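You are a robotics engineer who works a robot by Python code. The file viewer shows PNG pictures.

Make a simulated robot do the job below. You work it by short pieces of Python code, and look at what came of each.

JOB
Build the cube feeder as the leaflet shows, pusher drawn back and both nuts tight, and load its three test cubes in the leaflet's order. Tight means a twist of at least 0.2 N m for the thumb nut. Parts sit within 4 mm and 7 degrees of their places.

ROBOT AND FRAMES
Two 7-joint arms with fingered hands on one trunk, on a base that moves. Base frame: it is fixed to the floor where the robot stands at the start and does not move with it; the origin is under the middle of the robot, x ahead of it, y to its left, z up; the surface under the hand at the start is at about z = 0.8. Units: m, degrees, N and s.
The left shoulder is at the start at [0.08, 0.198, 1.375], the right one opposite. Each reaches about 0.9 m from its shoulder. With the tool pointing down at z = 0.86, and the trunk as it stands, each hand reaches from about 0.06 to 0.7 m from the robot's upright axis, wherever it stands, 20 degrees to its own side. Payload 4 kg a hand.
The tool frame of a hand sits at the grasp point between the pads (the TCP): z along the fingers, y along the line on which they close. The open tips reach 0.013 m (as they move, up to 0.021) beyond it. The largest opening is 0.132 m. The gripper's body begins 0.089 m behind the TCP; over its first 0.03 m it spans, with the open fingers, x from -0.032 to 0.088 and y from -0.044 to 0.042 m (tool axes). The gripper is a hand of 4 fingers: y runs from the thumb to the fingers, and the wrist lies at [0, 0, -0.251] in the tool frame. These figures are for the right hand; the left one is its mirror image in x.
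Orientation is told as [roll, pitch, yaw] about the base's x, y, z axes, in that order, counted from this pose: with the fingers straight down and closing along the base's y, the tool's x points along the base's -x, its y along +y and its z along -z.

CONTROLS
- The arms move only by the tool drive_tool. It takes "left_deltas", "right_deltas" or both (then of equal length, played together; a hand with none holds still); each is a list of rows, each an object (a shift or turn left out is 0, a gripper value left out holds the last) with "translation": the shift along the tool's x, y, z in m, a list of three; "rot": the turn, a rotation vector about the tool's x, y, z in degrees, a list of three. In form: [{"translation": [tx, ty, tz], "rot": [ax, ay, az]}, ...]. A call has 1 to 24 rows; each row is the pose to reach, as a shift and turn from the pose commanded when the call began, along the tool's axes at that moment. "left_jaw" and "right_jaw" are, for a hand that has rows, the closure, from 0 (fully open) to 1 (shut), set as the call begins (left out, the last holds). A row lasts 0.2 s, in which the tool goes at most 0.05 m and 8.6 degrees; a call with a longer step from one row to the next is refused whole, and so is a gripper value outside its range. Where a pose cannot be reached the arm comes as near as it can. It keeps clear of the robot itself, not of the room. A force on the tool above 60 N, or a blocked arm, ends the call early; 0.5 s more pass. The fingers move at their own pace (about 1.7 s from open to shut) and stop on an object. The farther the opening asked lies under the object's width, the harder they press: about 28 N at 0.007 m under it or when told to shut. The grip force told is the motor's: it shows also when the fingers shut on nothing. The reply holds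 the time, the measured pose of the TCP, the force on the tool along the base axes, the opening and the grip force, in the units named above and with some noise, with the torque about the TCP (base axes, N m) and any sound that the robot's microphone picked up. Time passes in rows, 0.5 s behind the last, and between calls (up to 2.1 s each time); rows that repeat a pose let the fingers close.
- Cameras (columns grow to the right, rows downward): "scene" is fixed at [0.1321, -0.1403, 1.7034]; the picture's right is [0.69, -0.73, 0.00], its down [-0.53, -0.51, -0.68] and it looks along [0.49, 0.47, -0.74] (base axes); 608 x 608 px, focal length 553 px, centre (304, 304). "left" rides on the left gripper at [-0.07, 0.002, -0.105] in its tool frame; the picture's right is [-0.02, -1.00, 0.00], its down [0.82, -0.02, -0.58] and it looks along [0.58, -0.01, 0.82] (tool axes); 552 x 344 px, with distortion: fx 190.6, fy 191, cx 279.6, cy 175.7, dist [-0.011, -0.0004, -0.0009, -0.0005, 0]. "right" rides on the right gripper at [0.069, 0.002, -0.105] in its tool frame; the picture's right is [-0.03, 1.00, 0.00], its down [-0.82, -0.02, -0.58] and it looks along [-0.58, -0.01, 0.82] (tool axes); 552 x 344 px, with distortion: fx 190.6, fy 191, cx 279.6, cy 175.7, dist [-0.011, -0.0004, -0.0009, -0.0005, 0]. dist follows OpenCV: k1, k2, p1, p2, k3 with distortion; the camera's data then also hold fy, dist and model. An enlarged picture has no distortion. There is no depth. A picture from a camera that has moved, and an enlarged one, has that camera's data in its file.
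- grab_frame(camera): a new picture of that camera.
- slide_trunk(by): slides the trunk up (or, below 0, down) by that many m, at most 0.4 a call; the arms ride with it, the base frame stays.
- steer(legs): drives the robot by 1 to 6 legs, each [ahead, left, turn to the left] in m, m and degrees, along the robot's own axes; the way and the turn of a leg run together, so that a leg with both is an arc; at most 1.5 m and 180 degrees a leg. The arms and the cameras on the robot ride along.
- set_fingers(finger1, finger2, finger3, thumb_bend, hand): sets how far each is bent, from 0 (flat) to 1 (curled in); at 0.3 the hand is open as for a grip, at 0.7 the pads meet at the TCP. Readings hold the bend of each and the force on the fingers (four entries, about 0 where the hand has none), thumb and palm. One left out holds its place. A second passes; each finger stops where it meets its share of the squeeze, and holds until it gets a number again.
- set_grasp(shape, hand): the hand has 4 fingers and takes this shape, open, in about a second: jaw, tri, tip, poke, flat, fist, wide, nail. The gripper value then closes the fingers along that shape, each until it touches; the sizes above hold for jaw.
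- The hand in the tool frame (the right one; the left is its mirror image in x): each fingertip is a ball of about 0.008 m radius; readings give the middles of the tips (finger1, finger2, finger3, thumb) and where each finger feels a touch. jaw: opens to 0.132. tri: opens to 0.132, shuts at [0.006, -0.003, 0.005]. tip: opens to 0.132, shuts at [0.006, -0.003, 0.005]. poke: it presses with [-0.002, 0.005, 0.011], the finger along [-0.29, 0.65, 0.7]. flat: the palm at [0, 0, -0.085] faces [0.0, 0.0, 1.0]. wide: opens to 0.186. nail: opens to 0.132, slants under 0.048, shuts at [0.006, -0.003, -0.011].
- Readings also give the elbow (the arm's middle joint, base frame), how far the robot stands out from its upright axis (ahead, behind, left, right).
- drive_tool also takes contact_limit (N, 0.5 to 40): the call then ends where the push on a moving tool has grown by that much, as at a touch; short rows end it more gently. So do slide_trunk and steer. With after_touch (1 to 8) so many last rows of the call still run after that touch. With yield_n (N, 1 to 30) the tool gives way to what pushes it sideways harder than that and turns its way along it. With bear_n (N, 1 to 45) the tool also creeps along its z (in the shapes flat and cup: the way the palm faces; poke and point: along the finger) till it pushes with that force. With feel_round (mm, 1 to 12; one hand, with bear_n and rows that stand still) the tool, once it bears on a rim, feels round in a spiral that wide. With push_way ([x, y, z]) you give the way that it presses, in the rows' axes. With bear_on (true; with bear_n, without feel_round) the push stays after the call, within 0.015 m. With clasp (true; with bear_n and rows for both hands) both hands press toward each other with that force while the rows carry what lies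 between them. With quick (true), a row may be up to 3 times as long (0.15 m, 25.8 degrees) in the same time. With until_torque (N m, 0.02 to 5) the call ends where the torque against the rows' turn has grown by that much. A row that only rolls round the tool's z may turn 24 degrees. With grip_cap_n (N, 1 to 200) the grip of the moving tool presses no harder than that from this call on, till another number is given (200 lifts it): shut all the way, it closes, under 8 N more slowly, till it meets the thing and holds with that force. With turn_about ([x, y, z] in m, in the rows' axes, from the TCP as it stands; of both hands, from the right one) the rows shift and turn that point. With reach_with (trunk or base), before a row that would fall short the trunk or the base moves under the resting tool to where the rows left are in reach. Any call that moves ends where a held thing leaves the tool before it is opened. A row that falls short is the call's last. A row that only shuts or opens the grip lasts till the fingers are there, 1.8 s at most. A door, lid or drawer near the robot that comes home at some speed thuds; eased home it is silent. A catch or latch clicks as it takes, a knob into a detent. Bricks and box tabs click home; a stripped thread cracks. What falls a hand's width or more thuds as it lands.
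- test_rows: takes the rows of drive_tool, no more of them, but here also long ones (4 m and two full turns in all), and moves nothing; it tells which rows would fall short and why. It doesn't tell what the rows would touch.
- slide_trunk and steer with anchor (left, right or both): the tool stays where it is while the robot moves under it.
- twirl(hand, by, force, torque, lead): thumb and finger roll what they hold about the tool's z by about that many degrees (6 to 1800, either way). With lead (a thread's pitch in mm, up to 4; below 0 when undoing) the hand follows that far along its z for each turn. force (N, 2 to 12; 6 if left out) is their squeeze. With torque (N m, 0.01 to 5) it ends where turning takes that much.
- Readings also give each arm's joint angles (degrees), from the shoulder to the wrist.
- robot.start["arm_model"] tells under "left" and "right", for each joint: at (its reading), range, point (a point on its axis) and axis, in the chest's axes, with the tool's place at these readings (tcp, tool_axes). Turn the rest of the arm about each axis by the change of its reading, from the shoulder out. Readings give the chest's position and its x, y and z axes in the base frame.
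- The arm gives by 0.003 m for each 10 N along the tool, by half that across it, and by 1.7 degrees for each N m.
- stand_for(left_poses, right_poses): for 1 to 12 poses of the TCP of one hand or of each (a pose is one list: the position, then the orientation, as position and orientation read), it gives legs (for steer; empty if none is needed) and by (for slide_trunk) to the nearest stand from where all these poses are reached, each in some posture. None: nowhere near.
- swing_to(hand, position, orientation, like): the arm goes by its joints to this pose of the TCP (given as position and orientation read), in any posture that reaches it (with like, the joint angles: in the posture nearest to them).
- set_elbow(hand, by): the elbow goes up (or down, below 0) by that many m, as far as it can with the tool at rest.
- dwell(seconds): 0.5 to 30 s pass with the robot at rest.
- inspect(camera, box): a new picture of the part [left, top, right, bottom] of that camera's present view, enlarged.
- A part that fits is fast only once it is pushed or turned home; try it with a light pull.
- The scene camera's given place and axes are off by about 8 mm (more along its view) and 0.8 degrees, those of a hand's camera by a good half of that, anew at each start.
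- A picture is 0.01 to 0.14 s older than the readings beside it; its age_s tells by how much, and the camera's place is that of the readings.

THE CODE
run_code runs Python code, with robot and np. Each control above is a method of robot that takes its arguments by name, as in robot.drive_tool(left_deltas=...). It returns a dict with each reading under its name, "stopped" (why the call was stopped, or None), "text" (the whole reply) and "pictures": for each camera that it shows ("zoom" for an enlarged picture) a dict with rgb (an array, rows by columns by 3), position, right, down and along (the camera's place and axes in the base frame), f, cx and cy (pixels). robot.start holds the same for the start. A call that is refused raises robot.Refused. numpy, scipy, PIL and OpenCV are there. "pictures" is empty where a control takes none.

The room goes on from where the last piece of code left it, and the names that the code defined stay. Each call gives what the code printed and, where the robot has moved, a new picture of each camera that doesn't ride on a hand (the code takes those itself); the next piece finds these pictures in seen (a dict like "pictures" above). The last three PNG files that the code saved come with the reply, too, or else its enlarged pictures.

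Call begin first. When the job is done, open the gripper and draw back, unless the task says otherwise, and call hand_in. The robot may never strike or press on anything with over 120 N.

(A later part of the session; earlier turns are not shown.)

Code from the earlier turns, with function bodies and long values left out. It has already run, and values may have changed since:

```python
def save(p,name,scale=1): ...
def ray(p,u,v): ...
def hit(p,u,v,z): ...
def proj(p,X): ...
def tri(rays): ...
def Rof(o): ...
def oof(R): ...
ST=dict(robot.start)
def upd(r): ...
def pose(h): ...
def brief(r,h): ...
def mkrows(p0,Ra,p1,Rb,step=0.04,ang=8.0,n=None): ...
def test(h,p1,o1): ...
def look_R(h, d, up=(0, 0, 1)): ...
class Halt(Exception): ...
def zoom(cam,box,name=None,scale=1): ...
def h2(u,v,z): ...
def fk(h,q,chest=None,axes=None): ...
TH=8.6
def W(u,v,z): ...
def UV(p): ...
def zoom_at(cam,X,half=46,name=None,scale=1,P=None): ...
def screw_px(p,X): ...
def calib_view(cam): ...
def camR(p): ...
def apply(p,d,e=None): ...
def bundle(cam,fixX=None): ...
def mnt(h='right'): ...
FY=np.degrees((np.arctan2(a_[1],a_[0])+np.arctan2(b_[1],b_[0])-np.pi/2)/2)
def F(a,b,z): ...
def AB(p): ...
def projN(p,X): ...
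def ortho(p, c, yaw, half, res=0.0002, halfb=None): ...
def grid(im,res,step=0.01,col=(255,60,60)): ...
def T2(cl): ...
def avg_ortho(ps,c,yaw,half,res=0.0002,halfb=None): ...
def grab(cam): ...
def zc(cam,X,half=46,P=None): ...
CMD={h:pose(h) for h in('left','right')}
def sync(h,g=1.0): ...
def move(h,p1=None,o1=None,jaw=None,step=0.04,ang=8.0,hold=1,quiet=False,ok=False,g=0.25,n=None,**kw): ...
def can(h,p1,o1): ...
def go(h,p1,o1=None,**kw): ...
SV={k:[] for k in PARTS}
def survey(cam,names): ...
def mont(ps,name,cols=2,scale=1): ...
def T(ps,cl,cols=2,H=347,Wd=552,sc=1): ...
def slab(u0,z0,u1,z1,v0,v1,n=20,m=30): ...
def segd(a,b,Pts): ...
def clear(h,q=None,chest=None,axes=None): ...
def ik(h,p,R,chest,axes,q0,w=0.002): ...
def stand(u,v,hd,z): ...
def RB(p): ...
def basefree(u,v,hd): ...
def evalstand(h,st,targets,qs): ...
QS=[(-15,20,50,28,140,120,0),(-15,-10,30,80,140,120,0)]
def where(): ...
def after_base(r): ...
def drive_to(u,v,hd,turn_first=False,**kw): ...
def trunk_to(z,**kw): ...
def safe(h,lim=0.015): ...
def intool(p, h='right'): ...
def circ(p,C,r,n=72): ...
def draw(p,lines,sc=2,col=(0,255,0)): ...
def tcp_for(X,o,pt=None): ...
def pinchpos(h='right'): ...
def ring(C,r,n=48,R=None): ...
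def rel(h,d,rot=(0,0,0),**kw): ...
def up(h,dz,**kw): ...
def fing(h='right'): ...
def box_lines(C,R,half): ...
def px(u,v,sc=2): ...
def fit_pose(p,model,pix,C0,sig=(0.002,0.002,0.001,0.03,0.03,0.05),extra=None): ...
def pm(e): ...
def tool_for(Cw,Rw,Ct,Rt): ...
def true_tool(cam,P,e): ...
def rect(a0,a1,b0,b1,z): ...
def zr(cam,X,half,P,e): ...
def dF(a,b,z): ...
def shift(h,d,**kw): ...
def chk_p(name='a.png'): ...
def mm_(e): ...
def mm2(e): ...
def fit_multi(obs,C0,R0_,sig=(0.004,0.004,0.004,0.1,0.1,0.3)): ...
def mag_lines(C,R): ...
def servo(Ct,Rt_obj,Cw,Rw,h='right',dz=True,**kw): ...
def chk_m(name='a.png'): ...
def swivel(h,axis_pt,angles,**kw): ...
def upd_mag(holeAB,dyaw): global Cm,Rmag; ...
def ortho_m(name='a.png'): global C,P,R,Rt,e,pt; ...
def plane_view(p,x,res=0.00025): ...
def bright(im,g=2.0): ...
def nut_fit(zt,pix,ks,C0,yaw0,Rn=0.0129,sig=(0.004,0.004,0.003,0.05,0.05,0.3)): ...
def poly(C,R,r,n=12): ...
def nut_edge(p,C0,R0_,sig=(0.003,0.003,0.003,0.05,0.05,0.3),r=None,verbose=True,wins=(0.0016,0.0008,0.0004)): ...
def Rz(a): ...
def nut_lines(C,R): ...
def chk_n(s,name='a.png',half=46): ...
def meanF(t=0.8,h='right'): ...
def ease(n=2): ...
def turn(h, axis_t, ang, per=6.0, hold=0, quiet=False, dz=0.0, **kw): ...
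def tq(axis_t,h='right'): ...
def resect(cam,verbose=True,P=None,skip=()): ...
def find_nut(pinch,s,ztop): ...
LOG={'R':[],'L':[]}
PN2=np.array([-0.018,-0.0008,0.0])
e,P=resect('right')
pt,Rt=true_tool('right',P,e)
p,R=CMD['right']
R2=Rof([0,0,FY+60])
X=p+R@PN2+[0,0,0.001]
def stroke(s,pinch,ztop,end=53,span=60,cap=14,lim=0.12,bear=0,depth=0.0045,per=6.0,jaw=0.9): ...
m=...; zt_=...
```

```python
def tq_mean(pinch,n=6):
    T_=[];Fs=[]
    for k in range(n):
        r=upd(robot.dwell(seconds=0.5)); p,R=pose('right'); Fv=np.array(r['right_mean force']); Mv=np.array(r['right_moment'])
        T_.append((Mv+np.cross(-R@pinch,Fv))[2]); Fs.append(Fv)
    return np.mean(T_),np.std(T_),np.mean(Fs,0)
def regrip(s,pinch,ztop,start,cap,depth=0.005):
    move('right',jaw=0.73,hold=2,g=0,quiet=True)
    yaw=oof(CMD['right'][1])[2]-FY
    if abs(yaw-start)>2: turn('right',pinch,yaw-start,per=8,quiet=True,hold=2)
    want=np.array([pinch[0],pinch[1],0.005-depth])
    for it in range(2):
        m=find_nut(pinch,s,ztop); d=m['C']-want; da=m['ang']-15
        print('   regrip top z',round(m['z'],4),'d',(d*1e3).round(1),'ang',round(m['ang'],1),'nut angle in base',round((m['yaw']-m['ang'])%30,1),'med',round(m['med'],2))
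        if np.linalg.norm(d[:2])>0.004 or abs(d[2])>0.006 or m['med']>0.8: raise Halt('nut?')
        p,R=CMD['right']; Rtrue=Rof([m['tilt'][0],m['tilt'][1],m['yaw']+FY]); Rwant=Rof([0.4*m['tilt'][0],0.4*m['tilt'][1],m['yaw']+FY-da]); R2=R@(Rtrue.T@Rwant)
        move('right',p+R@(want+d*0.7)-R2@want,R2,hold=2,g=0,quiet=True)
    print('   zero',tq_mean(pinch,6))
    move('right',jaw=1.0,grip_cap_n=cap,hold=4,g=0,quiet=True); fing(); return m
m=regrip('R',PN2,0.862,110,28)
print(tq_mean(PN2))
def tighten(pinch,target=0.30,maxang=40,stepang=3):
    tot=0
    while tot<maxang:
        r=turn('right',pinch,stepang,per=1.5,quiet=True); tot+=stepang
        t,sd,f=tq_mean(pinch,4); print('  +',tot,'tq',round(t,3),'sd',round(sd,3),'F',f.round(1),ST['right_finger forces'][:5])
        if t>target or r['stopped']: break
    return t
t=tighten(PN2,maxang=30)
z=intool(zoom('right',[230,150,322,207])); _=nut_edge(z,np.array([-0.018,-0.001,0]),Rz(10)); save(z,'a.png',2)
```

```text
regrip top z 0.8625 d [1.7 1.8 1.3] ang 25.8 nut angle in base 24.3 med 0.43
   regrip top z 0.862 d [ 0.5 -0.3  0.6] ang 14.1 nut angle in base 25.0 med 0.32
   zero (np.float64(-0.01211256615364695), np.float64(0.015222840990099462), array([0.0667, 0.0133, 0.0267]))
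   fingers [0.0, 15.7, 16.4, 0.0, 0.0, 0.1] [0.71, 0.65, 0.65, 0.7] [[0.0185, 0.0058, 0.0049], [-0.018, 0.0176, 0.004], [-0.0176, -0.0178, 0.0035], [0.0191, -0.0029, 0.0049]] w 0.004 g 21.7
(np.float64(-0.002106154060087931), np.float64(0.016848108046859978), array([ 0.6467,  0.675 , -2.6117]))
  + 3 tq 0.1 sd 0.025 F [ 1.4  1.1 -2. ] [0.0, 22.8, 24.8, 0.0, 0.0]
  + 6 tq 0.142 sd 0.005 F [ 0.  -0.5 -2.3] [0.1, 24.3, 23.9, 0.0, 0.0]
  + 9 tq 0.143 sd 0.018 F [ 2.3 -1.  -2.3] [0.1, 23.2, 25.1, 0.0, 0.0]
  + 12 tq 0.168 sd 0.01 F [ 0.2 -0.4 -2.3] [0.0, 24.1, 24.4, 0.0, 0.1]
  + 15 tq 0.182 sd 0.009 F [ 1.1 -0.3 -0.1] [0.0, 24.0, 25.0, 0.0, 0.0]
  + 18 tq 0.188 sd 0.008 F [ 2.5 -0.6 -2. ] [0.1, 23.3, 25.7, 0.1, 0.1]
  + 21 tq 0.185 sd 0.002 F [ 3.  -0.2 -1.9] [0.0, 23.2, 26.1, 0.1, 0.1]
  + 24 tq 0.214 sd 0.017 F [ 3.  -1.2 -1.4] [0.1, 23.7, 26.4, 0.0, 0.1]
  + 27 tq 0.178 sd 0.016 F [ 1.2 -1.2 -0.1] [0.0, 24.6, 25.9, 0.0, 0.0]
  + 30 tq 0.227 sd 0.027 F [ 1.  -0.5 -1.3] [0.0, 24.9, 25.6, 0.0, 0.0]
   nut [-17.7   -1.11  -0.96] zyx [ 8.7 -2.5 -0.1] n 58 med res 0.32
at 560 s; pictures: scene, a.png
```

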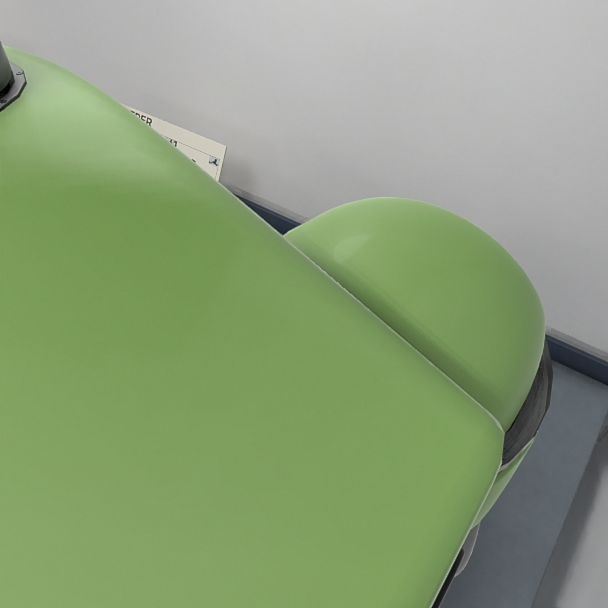

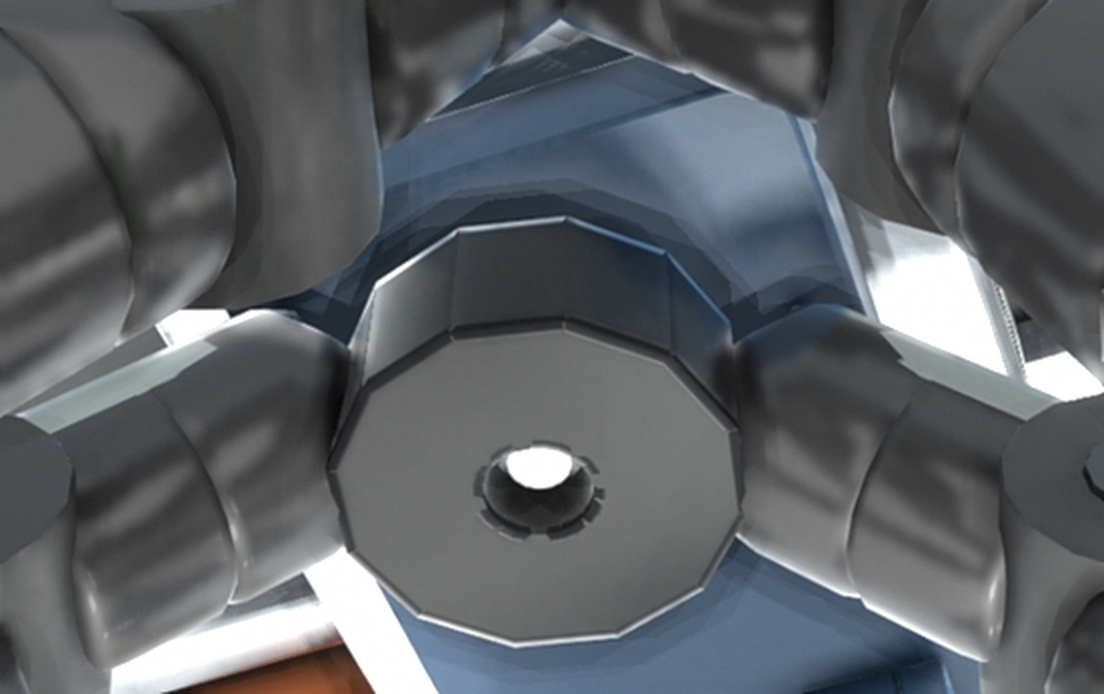

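```python
print(oof(pose('right')[1])[2]-FY)
turn('right',PN2,-4,per=2,quiet=True)
m=regrip('R',PN2,0.862,112,28)
y=oof(pose('right')[1])[2]-FY; print('start',y)
t=tighten(PN2,target=0.315,maxang=min(54,y-54),stepang=4)
print(tq_mean(PN2,8))
z=intool(zoom('right',[230,150,322,207])); _=nut_edge(z,np.array([-0.018,-0.001,0]),Rz(8)); save(z,'a.png',2)
```

```text
70.68941501345144
   regrip top z 0.8616 d [0.2 0.  0.3] ang 19.7 nut angle in base 2.3 med 0.42
   regrip top z 0.8619 d [0.4 0.  0.2] ang 14.9 nut angle in base 2.3 med 0.43
   zero (np.float64(-0.01676815370177714), np.float64(0.019309758320840725), array([ 0.05  , -0.13  ,  0.0333]))
   fingers [0.0, 23.1, 22.3, 0.0, 0.1, 0.0] [0.71, 0.65, 0.65, 0.71] [[0.0183, 0.0053, 0.0051], [-0.0188, 0.0171, 0.0039], [-0.0181, -0.0165, 0.0038], [0.0178, -0.0033, 0.0042]] w 0.0057 g 28.4
start 107.38941501345145
  + 4 tq 0.099 sd 0.029 F [ 0.5 -0.4 -2.1] [0.0, 23.1, 23.3, 0.0, 0.1]
  + 8 tq 0.223 sd 0.026 F [ 0.4 -0.7 -1.5] [0.1, 24.2, 24.2, 0.0, 0.1]
  + 12 tq 0.239 sd 0.02 F [ 1.4 -0.8 -1.7] [0.1, 24.2, 24.9, 0.0, 0.1]
  + 16 tq 0.241 sd 0.017 F [ 1.6  0.8 -1.7] [0.0, 23.8, 25.6, 0.0, 0.0]
  + 20 tq 0.262 sd 0.025 F [1.6 1.  0.9] [0.0, 24.3, 26.2, 0.0, 0.0]
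  + 24 tq 0.256 sd 0.007 F [ 0.6 -1.2  0.1] [0.0, 25.2, 25.7, 0.0, 0.0]
  + 28 tq 0.002 sd 0.034 F [ 0.2  4.2 -1.8] [0.0, 21.8, 22.8, 0.0, 0.0]
  + 32 tq 0.104 sd 0.011 F [ 1.1  6.6 -2.6] [0.0, 21.3, 24.0, 0.0, 0.0]
  + 36 tq 0.158 sd 0.014 F [ 0.1  7.3 -2.6] [0.1, 22.5, 24.2, 0.0, 0.0]
  + 40 tq 0.204 sd 0.006 F [ 2.2  7.7 -1.8] [0.0, 21.9, 25.6, 0.0, 0.1]
  + 44 tq 0.181 sd 0.012 F [ 3.   9.  -1.7] [0.0, 20.5, 24.9, 0.0, 0.1]
  + 48 tq 0.064 sd 0.013 F [ 5.9 16.  -5.4] [0.0, 22.4, 24.9, 0.0, 0.0]
  + 52 tq 0.137 sd 0.014 F [ 6.8 15.6 -4. ] [0.0, 21.0, 25.0, 0.0, 0.0]
  + 56 tq 0.18 sd 0.023 F [ 9.3 16.2 -5.2] [0.1, 20.4, 27.1, 0.0, 0.0]
(np.float64(0.19274616015238077), np.float64(0.01110567781092004), array([ 9.5912, 16.0813, -5.085 ]))
   nut [-20.69  -0.38   2.58] zyx [24.1  0.9  1.3] n 24 med res 0.78
at 619 s; pictures: scene, a.png
```

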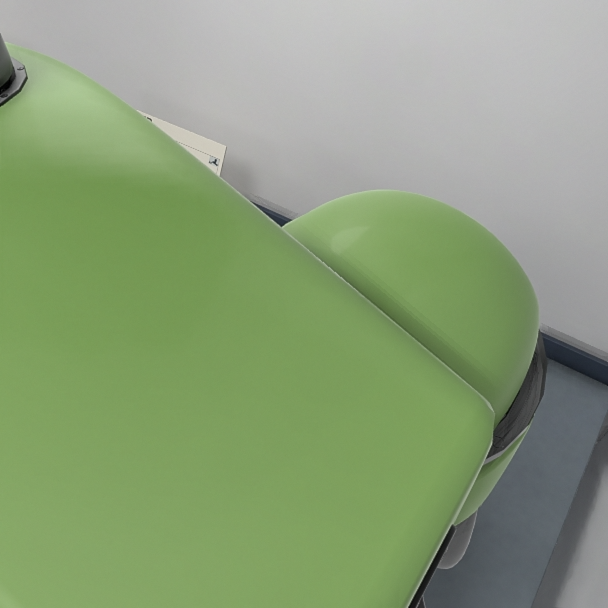

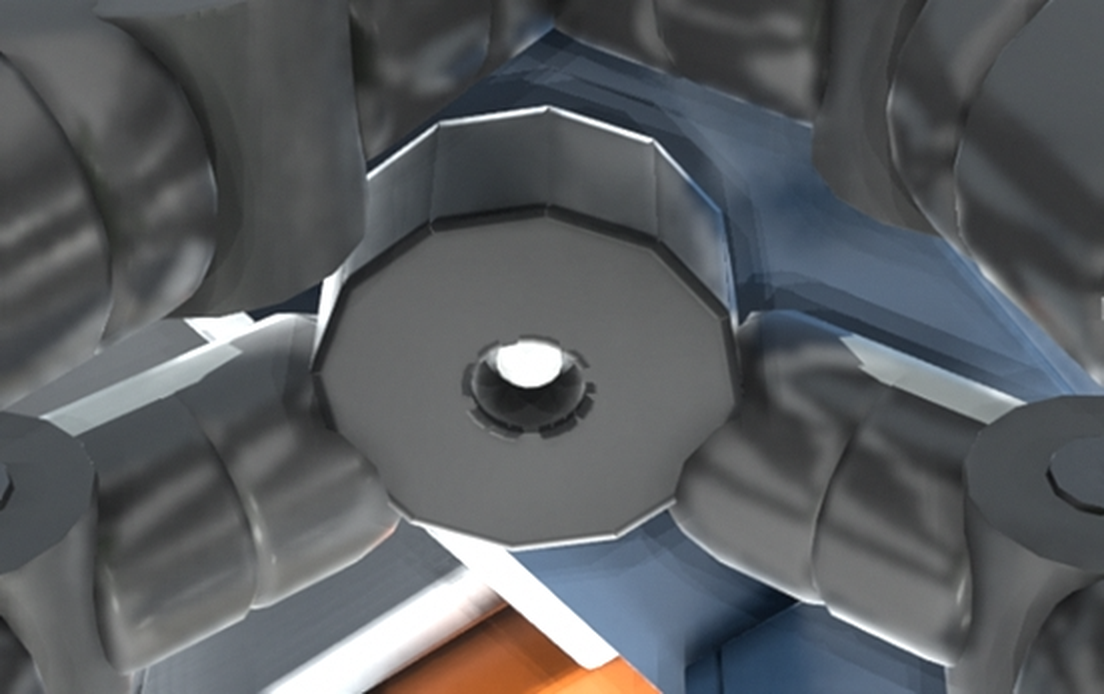

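```python
STD=set(robot.start.keys())|{'right_mean force','left_mean force','right_touch','left_touch'}
print([k for k in ST if k not in STD and not k.startswith('right joints') and not k.startswith('left joints')])
_upd=upd
def upd(r):
    for l in r['text'].split('\n'):
        if any(w in l.lower() for w in('sound','heard','crack','thud','click','microphone')): print('!!',l)
    return _upd(r)
move('right',jaw=0.70,hold=4,g=0); fing(); print(ST['right_mean force'])
m=find_nut(PN2,'R',0.8618); print(m['C'],m['z'],m['ang'],(m['yaw']-m['ang'])%30,m['med'],m['tilt'],m['yaw'])
save({'rgb':draw(m['img'],nut_lines(m['Cfit'],m['R']))},'a.png')
```

```text
['left hand out of reach, approached as far as the arm can', 'stopped in row 5 (right hand)', 'stopped in row 7 (right hand)', 'stopped in row 8 (right hand)', 'stopped in row 21 (right hand)']
right t 621.6 stop None pos [0.5293, 0.1051, 0.8625] ori [0.0, -0.7, 60.5] F [0.1, -0.6, 0.0] M [0.01, -0.02, -0.03] w 0.0407 g 0.1
    right joints allow a turn about the tool's z of: [150.0, -200.0]
   fingers [0.0, 0.1, 0.1, 0.1, 0.0, 0.0] [0.58, 0.58, 0.58, 0.58] [[0.0185, 0.0285, 0.0054], [-0.0177, 0.0277, 0.0051], [-0.0184, -0.0277, 0.0055], [0.0179, -0.0281, 0.0051]] w 0.0407 g 0.1
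[2.02, 4.01, -1.17]
[-0.0122 -0.002   0.    ] 0.8620533067046683 5.957838001001086 15.829475251097797 0.4689742062979796 [ 0.0593 -0.6851] 51.78731325209888
at 622 s; pictures: scene, a.png
```

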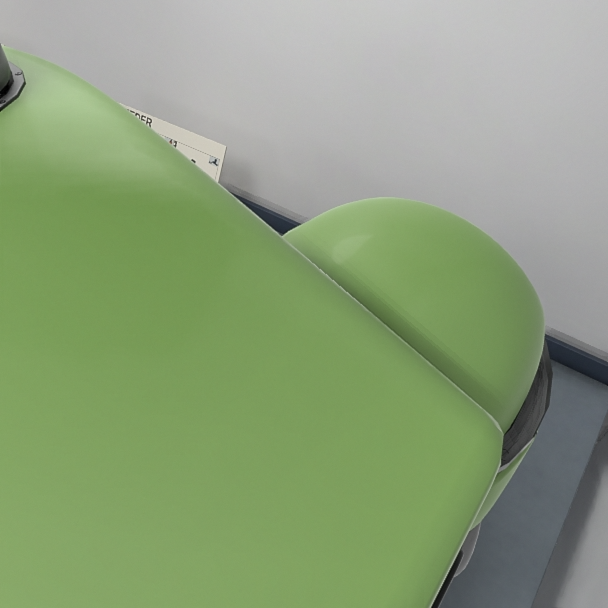

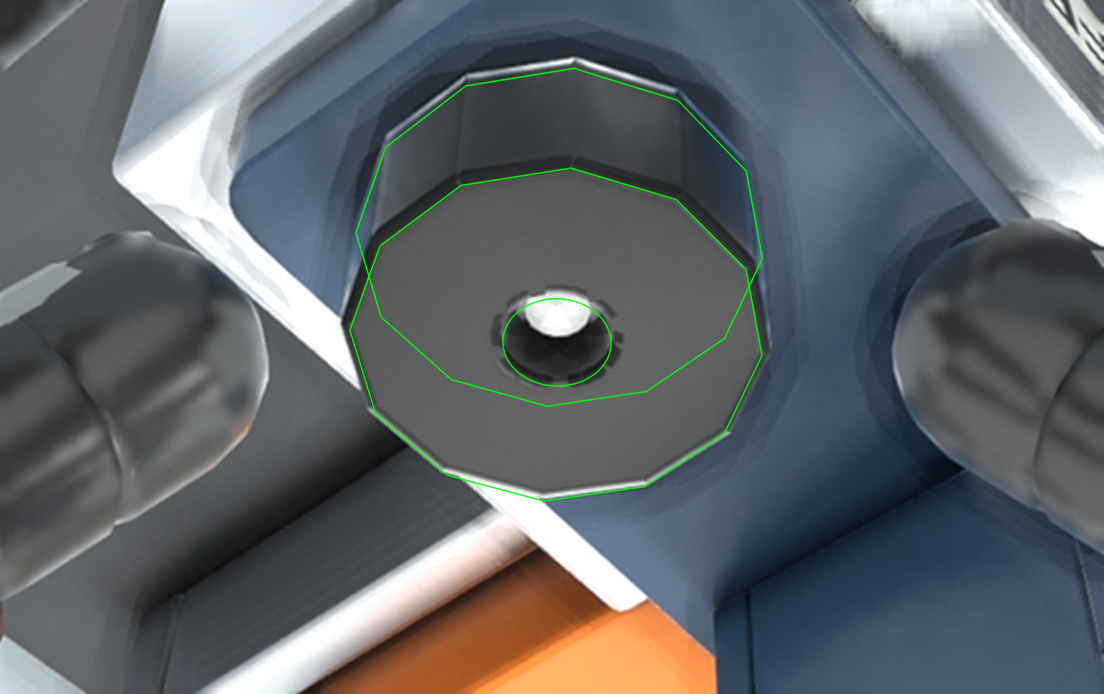

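```python
rel('right',[m['C'][0]-PN2[0],m['C'][1]-PN2[1],0],g=0,quiet=True)
def final_twist(s,pinch,ztop,start,ang=22):
    m0=regrip(s,pinch,ztop,start,28); a0=(m0['yaw']-m0['ang'])%30
    r=turn('right',pinch,ang,per=4,quiet=True,until_torque=0.36); t1=tq(pinch); f1=ST['right_contact_force']
    t2=tq_mean(pinch,2); print('torque',round(t1,3),f1,t2,ST['right_finger forces'])
    turn('right',pinch,-6,per=3,quiet=True)
    move('right',jaw=0.73,hold=3,g=0,quiet=True)
    m1=find_nut(pinch,s,ztop); a1=(m1['yaw']-m1['ang'])%30
    print('nut turned clockwise by',round((a0-a1+5)%30-5,1),'top',m1['z'],m1['C']); return m1
m=final_twist('R',PN2,0.8618,105)
save({'rgb':draw(m['img'],nut_lines(m['Cfit'],m['R']))},'a.png')
```

```text
regrip top z 0.8618 d [-4.2 -4.  -0.3] ang 28.9 nut angle in base 16.3 med 0.34
Traceback (most recent call last):
  File "code71", line 11, in <module>
    m=final_twist('R',PN2,0.8618,105)
  File "code71", line 4, in final_twist
    m0=regrip(s,pinch,ztop,start,28); a0=(m0['yaw']-m0['ang'])%30
  File "code68", line 16, in regrip
    if np.linalg.norm(d[:2])>0.004 or abs(d[2])>0.006 or m['med']>0.8: raise Halt('nut?')
                                                                       ^^^^^^^^^^^^^^^^^^
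Halt: nut?
at 626 s; pictures: scene, 1135_zoom.png, 1136_zoom.png, 1137_zoom.png
```

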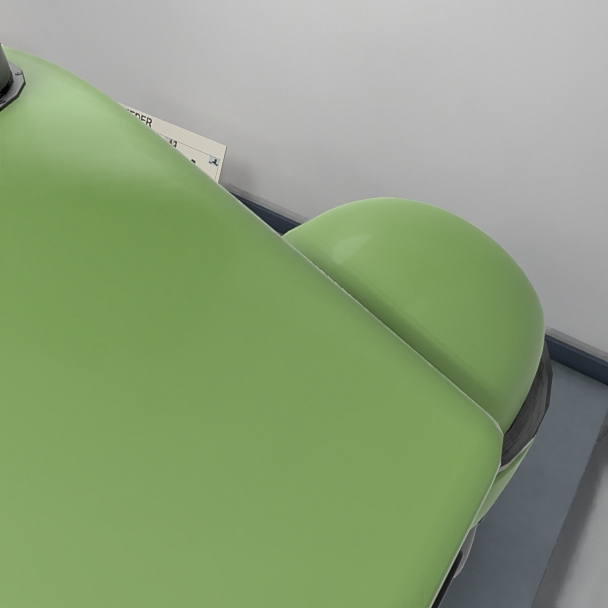

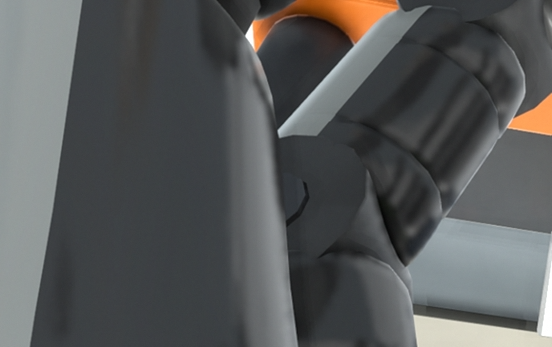

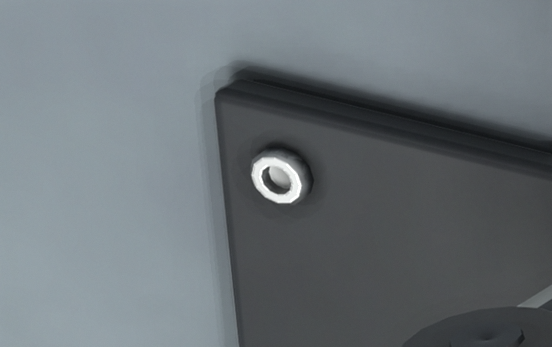

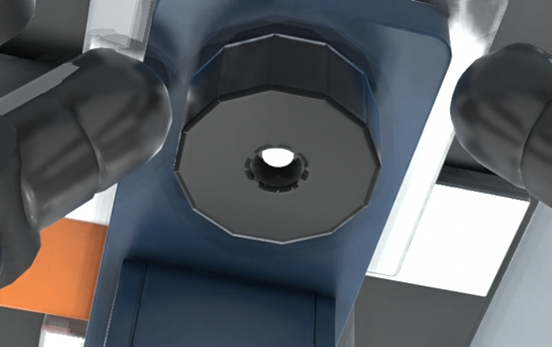

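```python
upd(robot.dwell(seconds=1.5))
for k in range(2):
    m=find_nut(PN2,'R',0.8618); print(m['C'],m['yaw'])
    rel('right',[m['C'][0]-PN2[0],m['C'][1]-PN2[1],0],g=0,quiet=True,hold=4)
sync('right')
m=final_twist('R',PN2,0.8618,112)
save({'rgb':draw(m['img'],nut_lines(m['Cfit'],m['R']))},'a.png')
```

```text
[-0.0221 -0.0048 -0.0003] 105.1449274396604
[-0.0183 -0.0008  0.0001] 105.13622405205453
   regrip top z 0.8624 d [-0.6  0.4 -0.2] ang 6.5 nut angle in base 15.8 med 0.38
   regrip top z 0.8615 d [ 0.4 -0.  -0.8] ang 15.1 nut angle in base 15.2 med 0.45
   zero (np.float64(0.004136457431557528), np.float64(0.017904078618460453), array([0.0517, 0.005 , 0.1   ]))
   fingers [0.1, 21.9, 22.2, 0.0, 0.0, 0.0] [0.71, 0.65, 0.66, 0.7] [[0.0191, 0.0075, 0.0048], [-0.0175, 0.0192, 0.0027], [-0.0178, -0.0168, 0.0032], [0.018, -0.0024, 0.0036]] w 0.0052 g 28.1
torque 0.232 [1.7, 2.7, -2.3] (np.float64(0.19515443132572174), np.float64(0.005307447265776588), array([ 0.915,  3.155, -1.995])) [0.0, 21.5, 25.5, 0.2, 0.0, 0.0]
nut turned clockwise by 10.8 top 0.8620749387121575 [-0.0186 -0.0011 -0.0001]
at 647 s; pictures: scene, a.png
```

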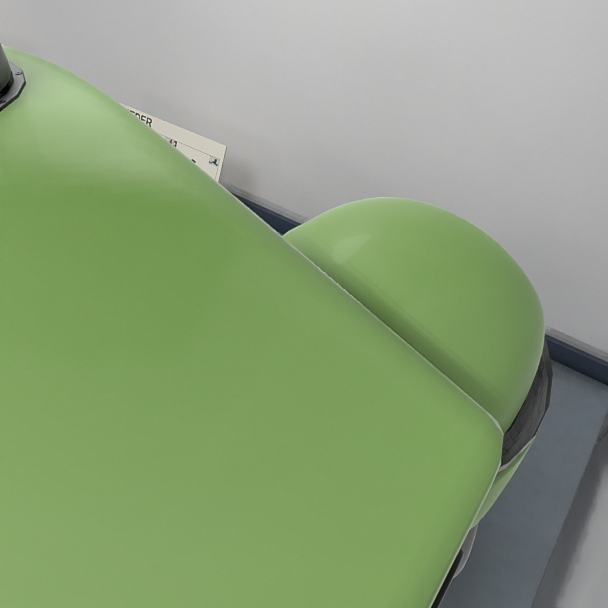

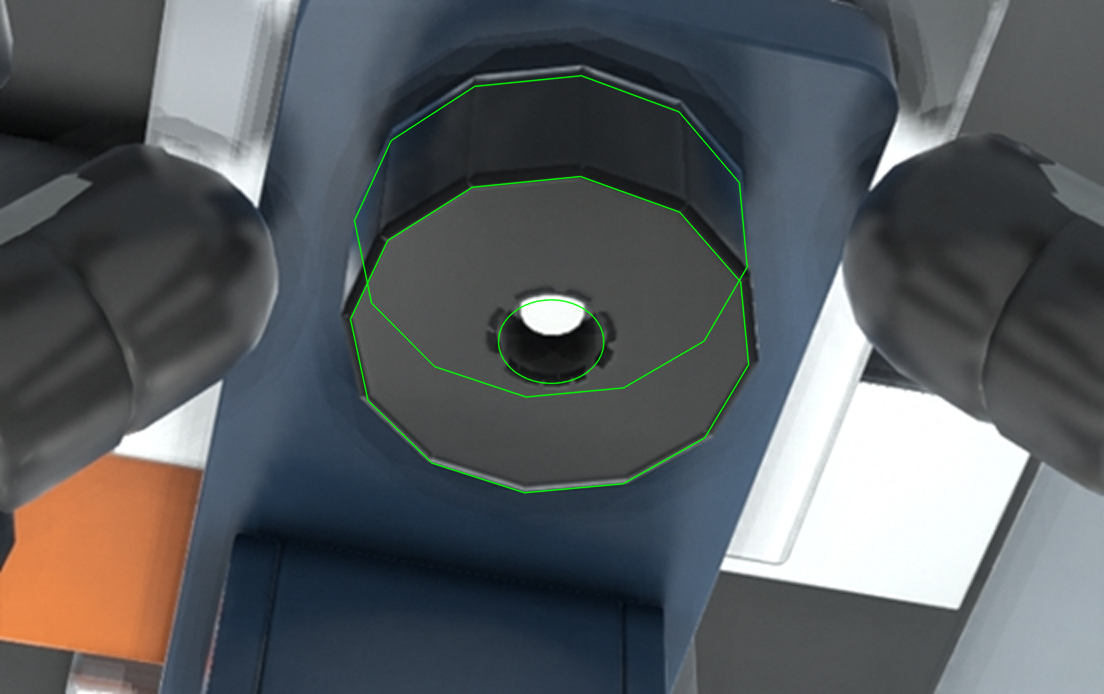

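```python
def proof(s,pinch,ztop,start,target=0.235):
    m0=regrip(s,pinch,ztop,start,28); a0=(m0['yaw']-m0['ang'])%30
    tot=0
    for st in(6,2,1.5,1.5):
        turn('right',pinch,st,per=2,quiet=True); tot+=st; t,sd,f=tq_mean(pinch,3); print('  +',tot,round(t,3),round(sd,3),f.round(1))
        if t>target: break
    turn('right',pinch,-6,per=3,quiet=True)
    move('right',jaw=0.73,hold=4,g=0,quiet=True)
    m1=find_nut(pinch,s,ztop); a1=(m1['yaw']-m1['ang'])%30
    print('nut turned clockwise by',round((a0-a1+5)%30-5,1),'top',m1['z'],m1['C']); return m1
m=proof('R',PN2,0.8618,108)
save({'rgb':draw(m['img'],nut_lines(m['Cfit'],m['R']))},'a.png')
```

```text
regrip top z 0.8617 d [ 0.1 -0.8 -0.3] ang 13.3 nut angle in base 4.5 med 0.43
   regrip top z 0.8617 d [ 0.1 -0.1 -0.3] ang 15.3 nut angle in base 4.4 med 0.37
   zero (np.float64(-0.010214950240896513), np.float64(0.009446635855825678), array([-0.0567,  0.09  , -0.0067]))
   fingers [0.0, 11.8, 10.7, 0.1, 0.0, 0.0] [0.71, 0.65, 0.64, 0.7] [[0.0175, 0.0071, 0.0045], [-0.0183, 0.0169, 0.0045], [-0.0182, -0.0179, 0.0044], [0.0172, -0.0022, 0.005]] w 0.004 g 15.7
  + 6 0.145 0.021 [-1.1 -1.2 -2.4]
  + 8 0.255 0.018 [-1.  -1.5 -2.2]
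nut turned clockwise by 0.7 top 0.8617735058817992 [-0.0186 -0.0004  0.0005]
at 663 s; pictures: scene, a.png
```

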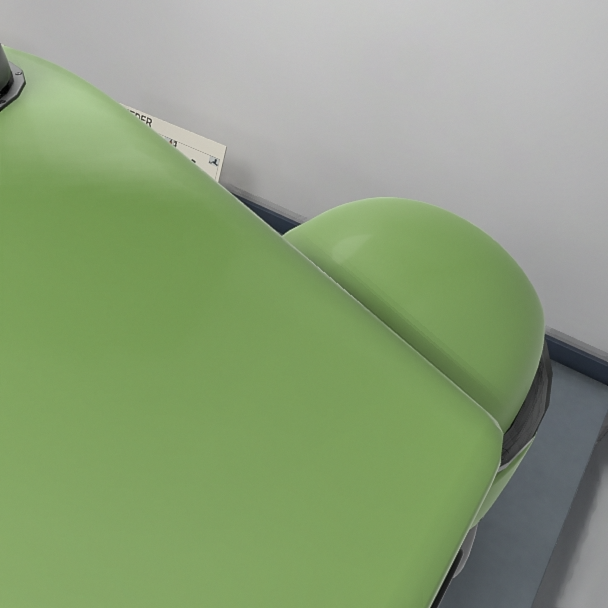

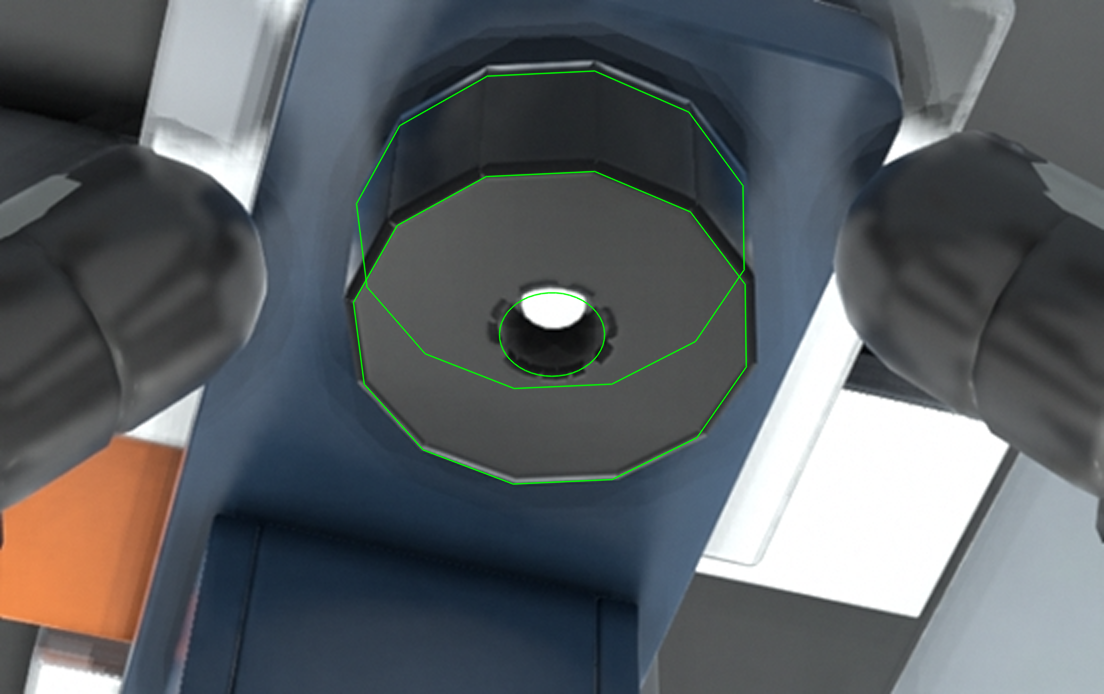

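```python
up('right',0.085,step=0.01,contact_limit=4,quiet=True)
go('right',W(0.60,0.0,0.98),(0,0,TH+45),quiet=True); safe('right')
# wall and rail from the earlier close picture
ps=SV['nut1']; 
print('rail foot',UV(hit(ps[0],170,1245-1041,0.8)),UV(hit(ps[0],220,1385-1041,0.8)))
for zz in(0.84,0.85,0.86): print(zz,'rail top front',UV(hit(ps[0],85,1300-1041,zz)),'back',UV(hit(ps[0],100,1385-1041,zz)))
tg=[(W(0.8846,0.3975,z),Rof([0,0,TH+15])) for z in(0.814,0.87)]
for st in [(0.345,0.13,24,1.385),(0.345,0.14,20,1.36),(0.35,0.15,16,1.33),(0.36,0.16,12,1.32),(0.34,0.125,28,1.39)]:
    print(st,np.round(basefree(*st[:3]),3),evalstand('right',st,tg,QS))
P=grab('right'); save(P,'a.png',2)
```

```text
clear 0.142 0.302 0.163 q [-15.9, -18.2, 48.6, 86.1, 110.9, 158.7, -8.3] chest z 1.4136
rail foot [0.9472 0.424  0.8   ] [0.9458 0.5064 0.8   ]
0.84 rail top front [0.9579 0.4028 0.84  ] back [0.9647 0.447  0.84  ]
0.85 rail top front [0.9511 0.3901 0.85  ] back [0.9576 0.4324 0.85  ]
0.86 rail top front [0.9443 0.3775 0.86  ] back [0.9505 0.4178 0.86  ]
(0.345, 0.13, 24, 1.385) [0.042 0.034] (np.float64(1.5), np.float64(0.062), np.float64(0.018), np.float64(0.254))
(0.345, 0.14, 20, 1.36) [0.037 0.045] (np.float64(0.2), np.float64(0.044), np.float64(0.018), np.float64(0.253))
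(0.35, 0.15, 16, 1.33) [0.034 0.051] (np.float64(0.0), np.float64(0.022), np.float64(0.018), np.float64(0.254))
(0.36, 0.16, 12, 1.32) [0.032 0.053] (np.float64(0.0), np.float64(0.014), np.float64(0.018), np.float64(0.255))
(0.34, 0.125, 28, 1.39) [0.042 0.028] (np.float64(0.4), np.float64(0.058), np.float64(0.018), np.float64(0.26))
at 669 s; pictures: scene, a.png
```

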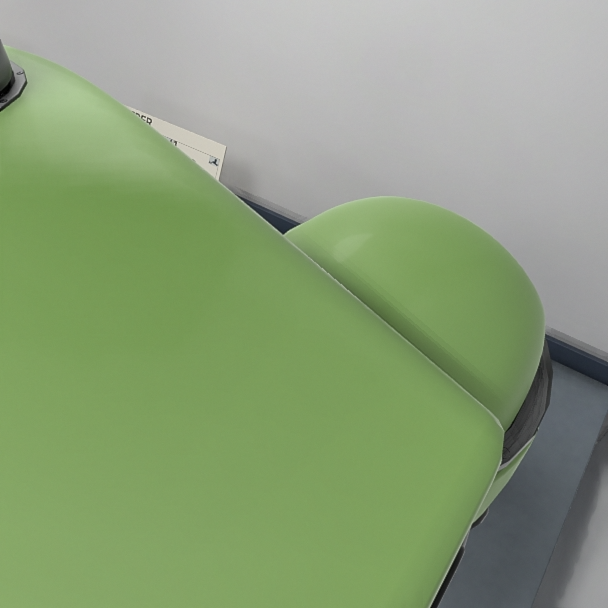

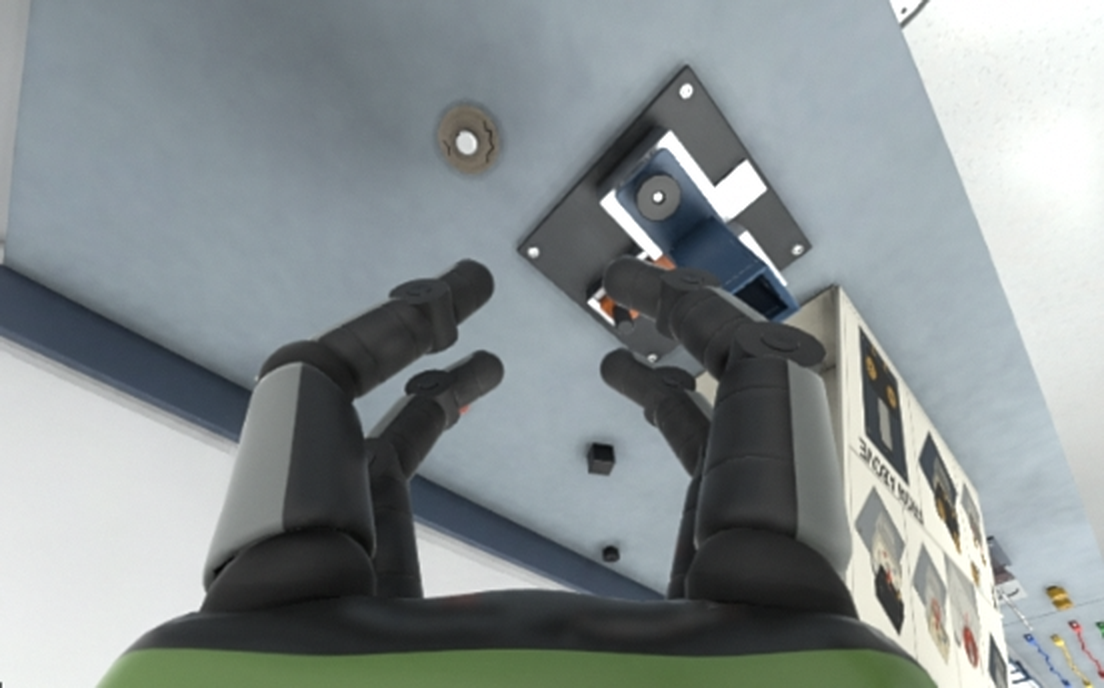

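```python
go('right',W(0.62,0.0,0.99),(0,0,TH+15),quiet=True)
drive_to(0.343,0.132,0); safe('right'); safe('left')
drive_to(0.343,0.132,23,anchor='right'); safe('right'); safe('left')
print(UV(pose('right')[0]),ST['right_orientation'],basefree(*where()[:3]))
trunk_to(1.375,anchor='right'); safe('right')
save(grab('right'),'a.png',2); save(grab('left'),'b.png',2)
```

```text
stand [0.339 0.135 0.    1.414] stop None []
   clear 0.166 0.125 0.197 q [-15.3, -13.2, 47.2, 83.9, 104.8, 165.0, 14.7] chest z 1.4138
   clear 0.102 0.427 0.531 q [87.4, -25.1, 74.1, 57.3, 50.8, -135.5, 83.5] chest z 1.4138
stand [ 0.343  0.125 23.1    1.414] stop None []
   clear 0.161 0.124 0.233 q [12.2, -33.9, 56.3, 95.2, 105.3, 164.6, 10.4] chest z 1.4137
   clear 0.26 0.534 0.548 q [87.4, -25.1, 74.1, 57.3, 50.8, -135.5, 83.5] chest z 1.4137
[0.7786 0.0329 0.991 ] [0.2, 0.7, 24.3] (np.float64(0.04768397982264111), np.float64(0.038174741482450814))
stand [ 0.343  0.125 23.1    1.409] stop None []
   clear 0.161 0.124 0.233 q [12.1, -35.5, 59.5, 93.6, 105.3, 164.7, 10.4] chest z 1.4087
at 679 s; pictures: scene, a.png, b.png
```

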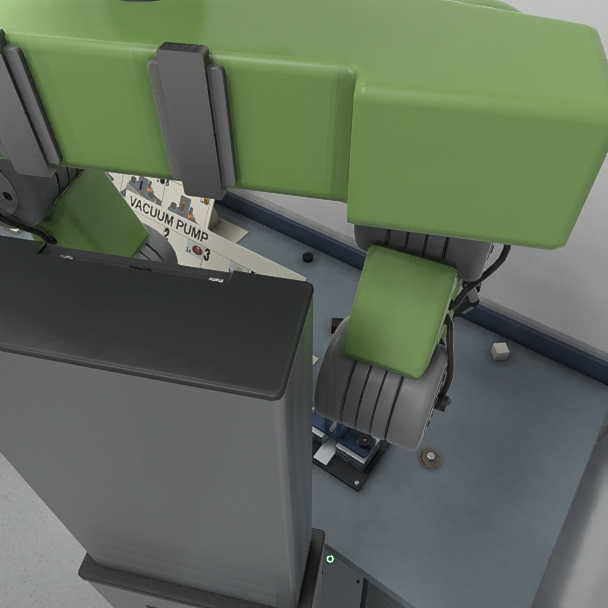

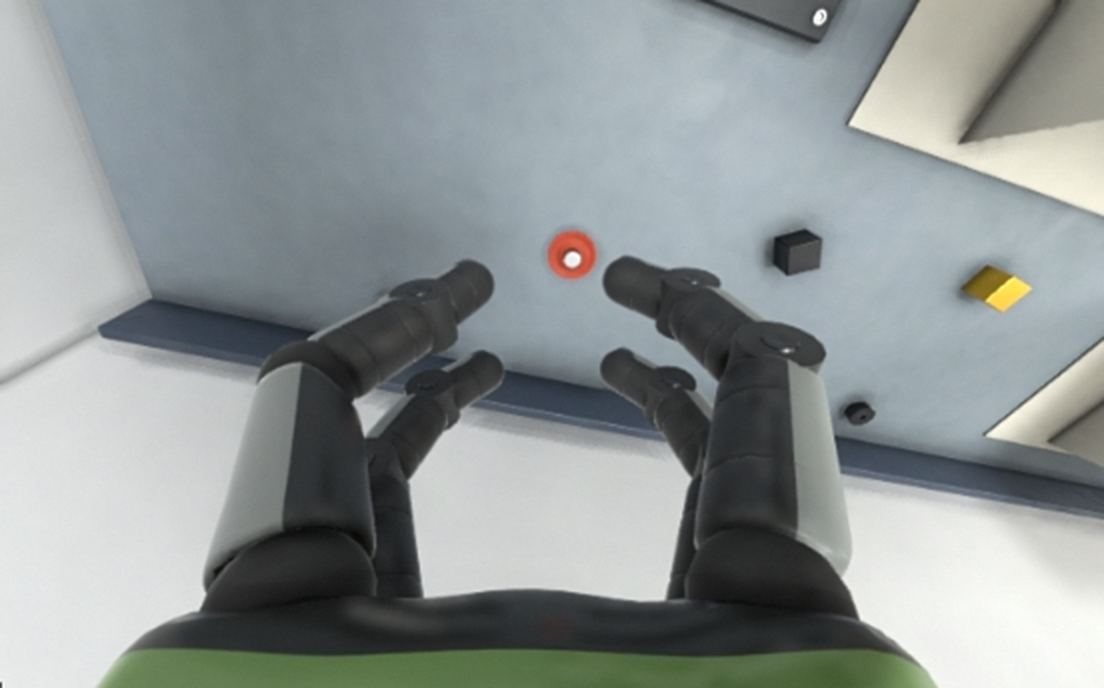

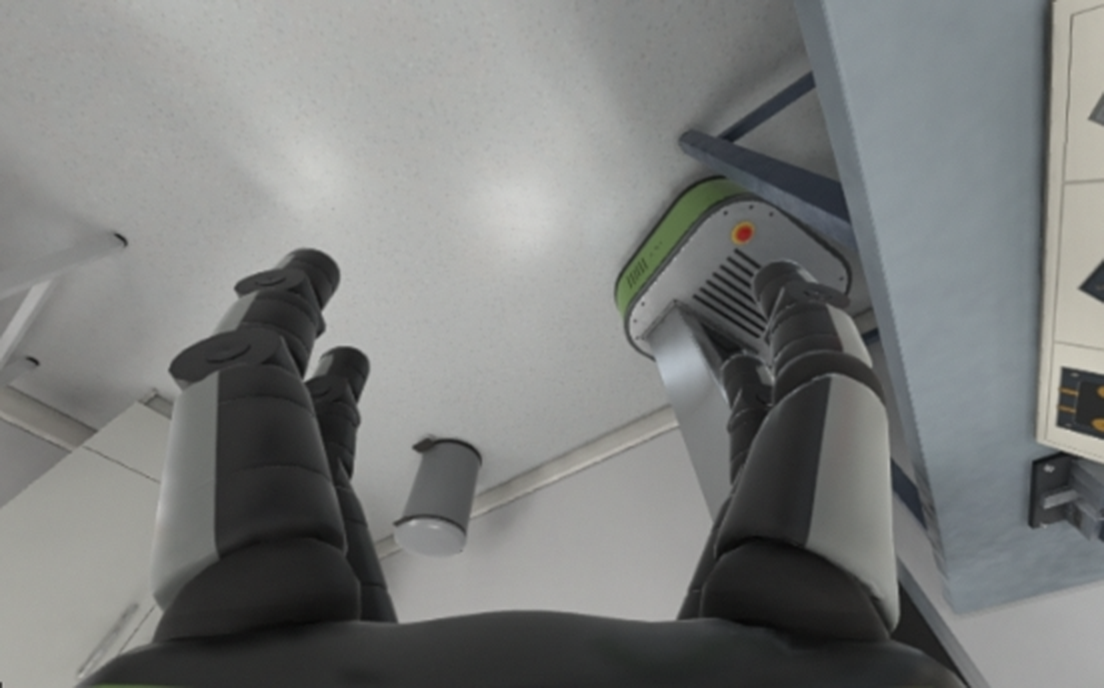

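```python
def pred(h,p,o):
    q,e_=ik(h,np.array(p),Rof(o) if np.ndim(o)==1 else o,np.array(ST['chest position']),np.array(ST['chest axes']),np.array(ST[h+'_joint angles'],float)); c,w,wr=clear(h,q); return round(e_,1),c.min(),w
def gos(h,p,o=None,lim=0.02,**kw):
    if o is None: o=CMD[h][1]
    pr=pred(h,p,o)
    if pr[1]<lim or pr[2]<0.01: print('predicted',pr); raise Halt('predicted too close')
    kw.setdefault('quiet',True); r=go(h,p,o,**kw); safe(h,0.012); return r
o=(0,0,TH+10)
for tp in [(0.81,0.12,1.0),(0.84,0.21,1.0),(0.86,0.30,0.99),(0.872,0.37,0.96),(0.875,0.395,0.90)]:
    gos('right',W(*tp),o,jaw=0.68,step=0.025,hold=2)
P=grab('right'); N1=W(0.9026,0.3975,0.816); z=zc('right',N1,46,P)
mont([bright(draw(z,[ring(N1,0.0127)]),1.6),bright(grid(ortho(z,N1,TH,0.017,0.00005)[0],0.00005,0.005),1.6)],'a.png',cols=1); save(P,'b.png',2)
```

```text
clear 0.117 0.092 0.224 q [-1.0, -23.2, 57.5, 83.3, 108.2, 161.7, 31.8] chest z 1.4127
   clear 0.087 0.064 0.242 q [-10.7, -5.7, 48.4, 72.6, 114.9, 154.3, 48.2] chest z 1.4189
   clear 0.067 0.044 0.251 q [-18.5, 14.6, 31.7, 64.8, 122.5, 144.4, 64.0] chest z 1.4189
   clear 0.071 0.029 0.252 q [-23.1, 32.3, 14.9, 53.8, 135.7, 125.9, 81.6] chest z 1.4195
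   clear 0.076 0.028 0.252 q [-24.7, 43.0, 2.4, 42.0, 146.6, 105.8, 94.2] chest z 1.4195
at 686 s; pictures: scene, a.png, b.png
```

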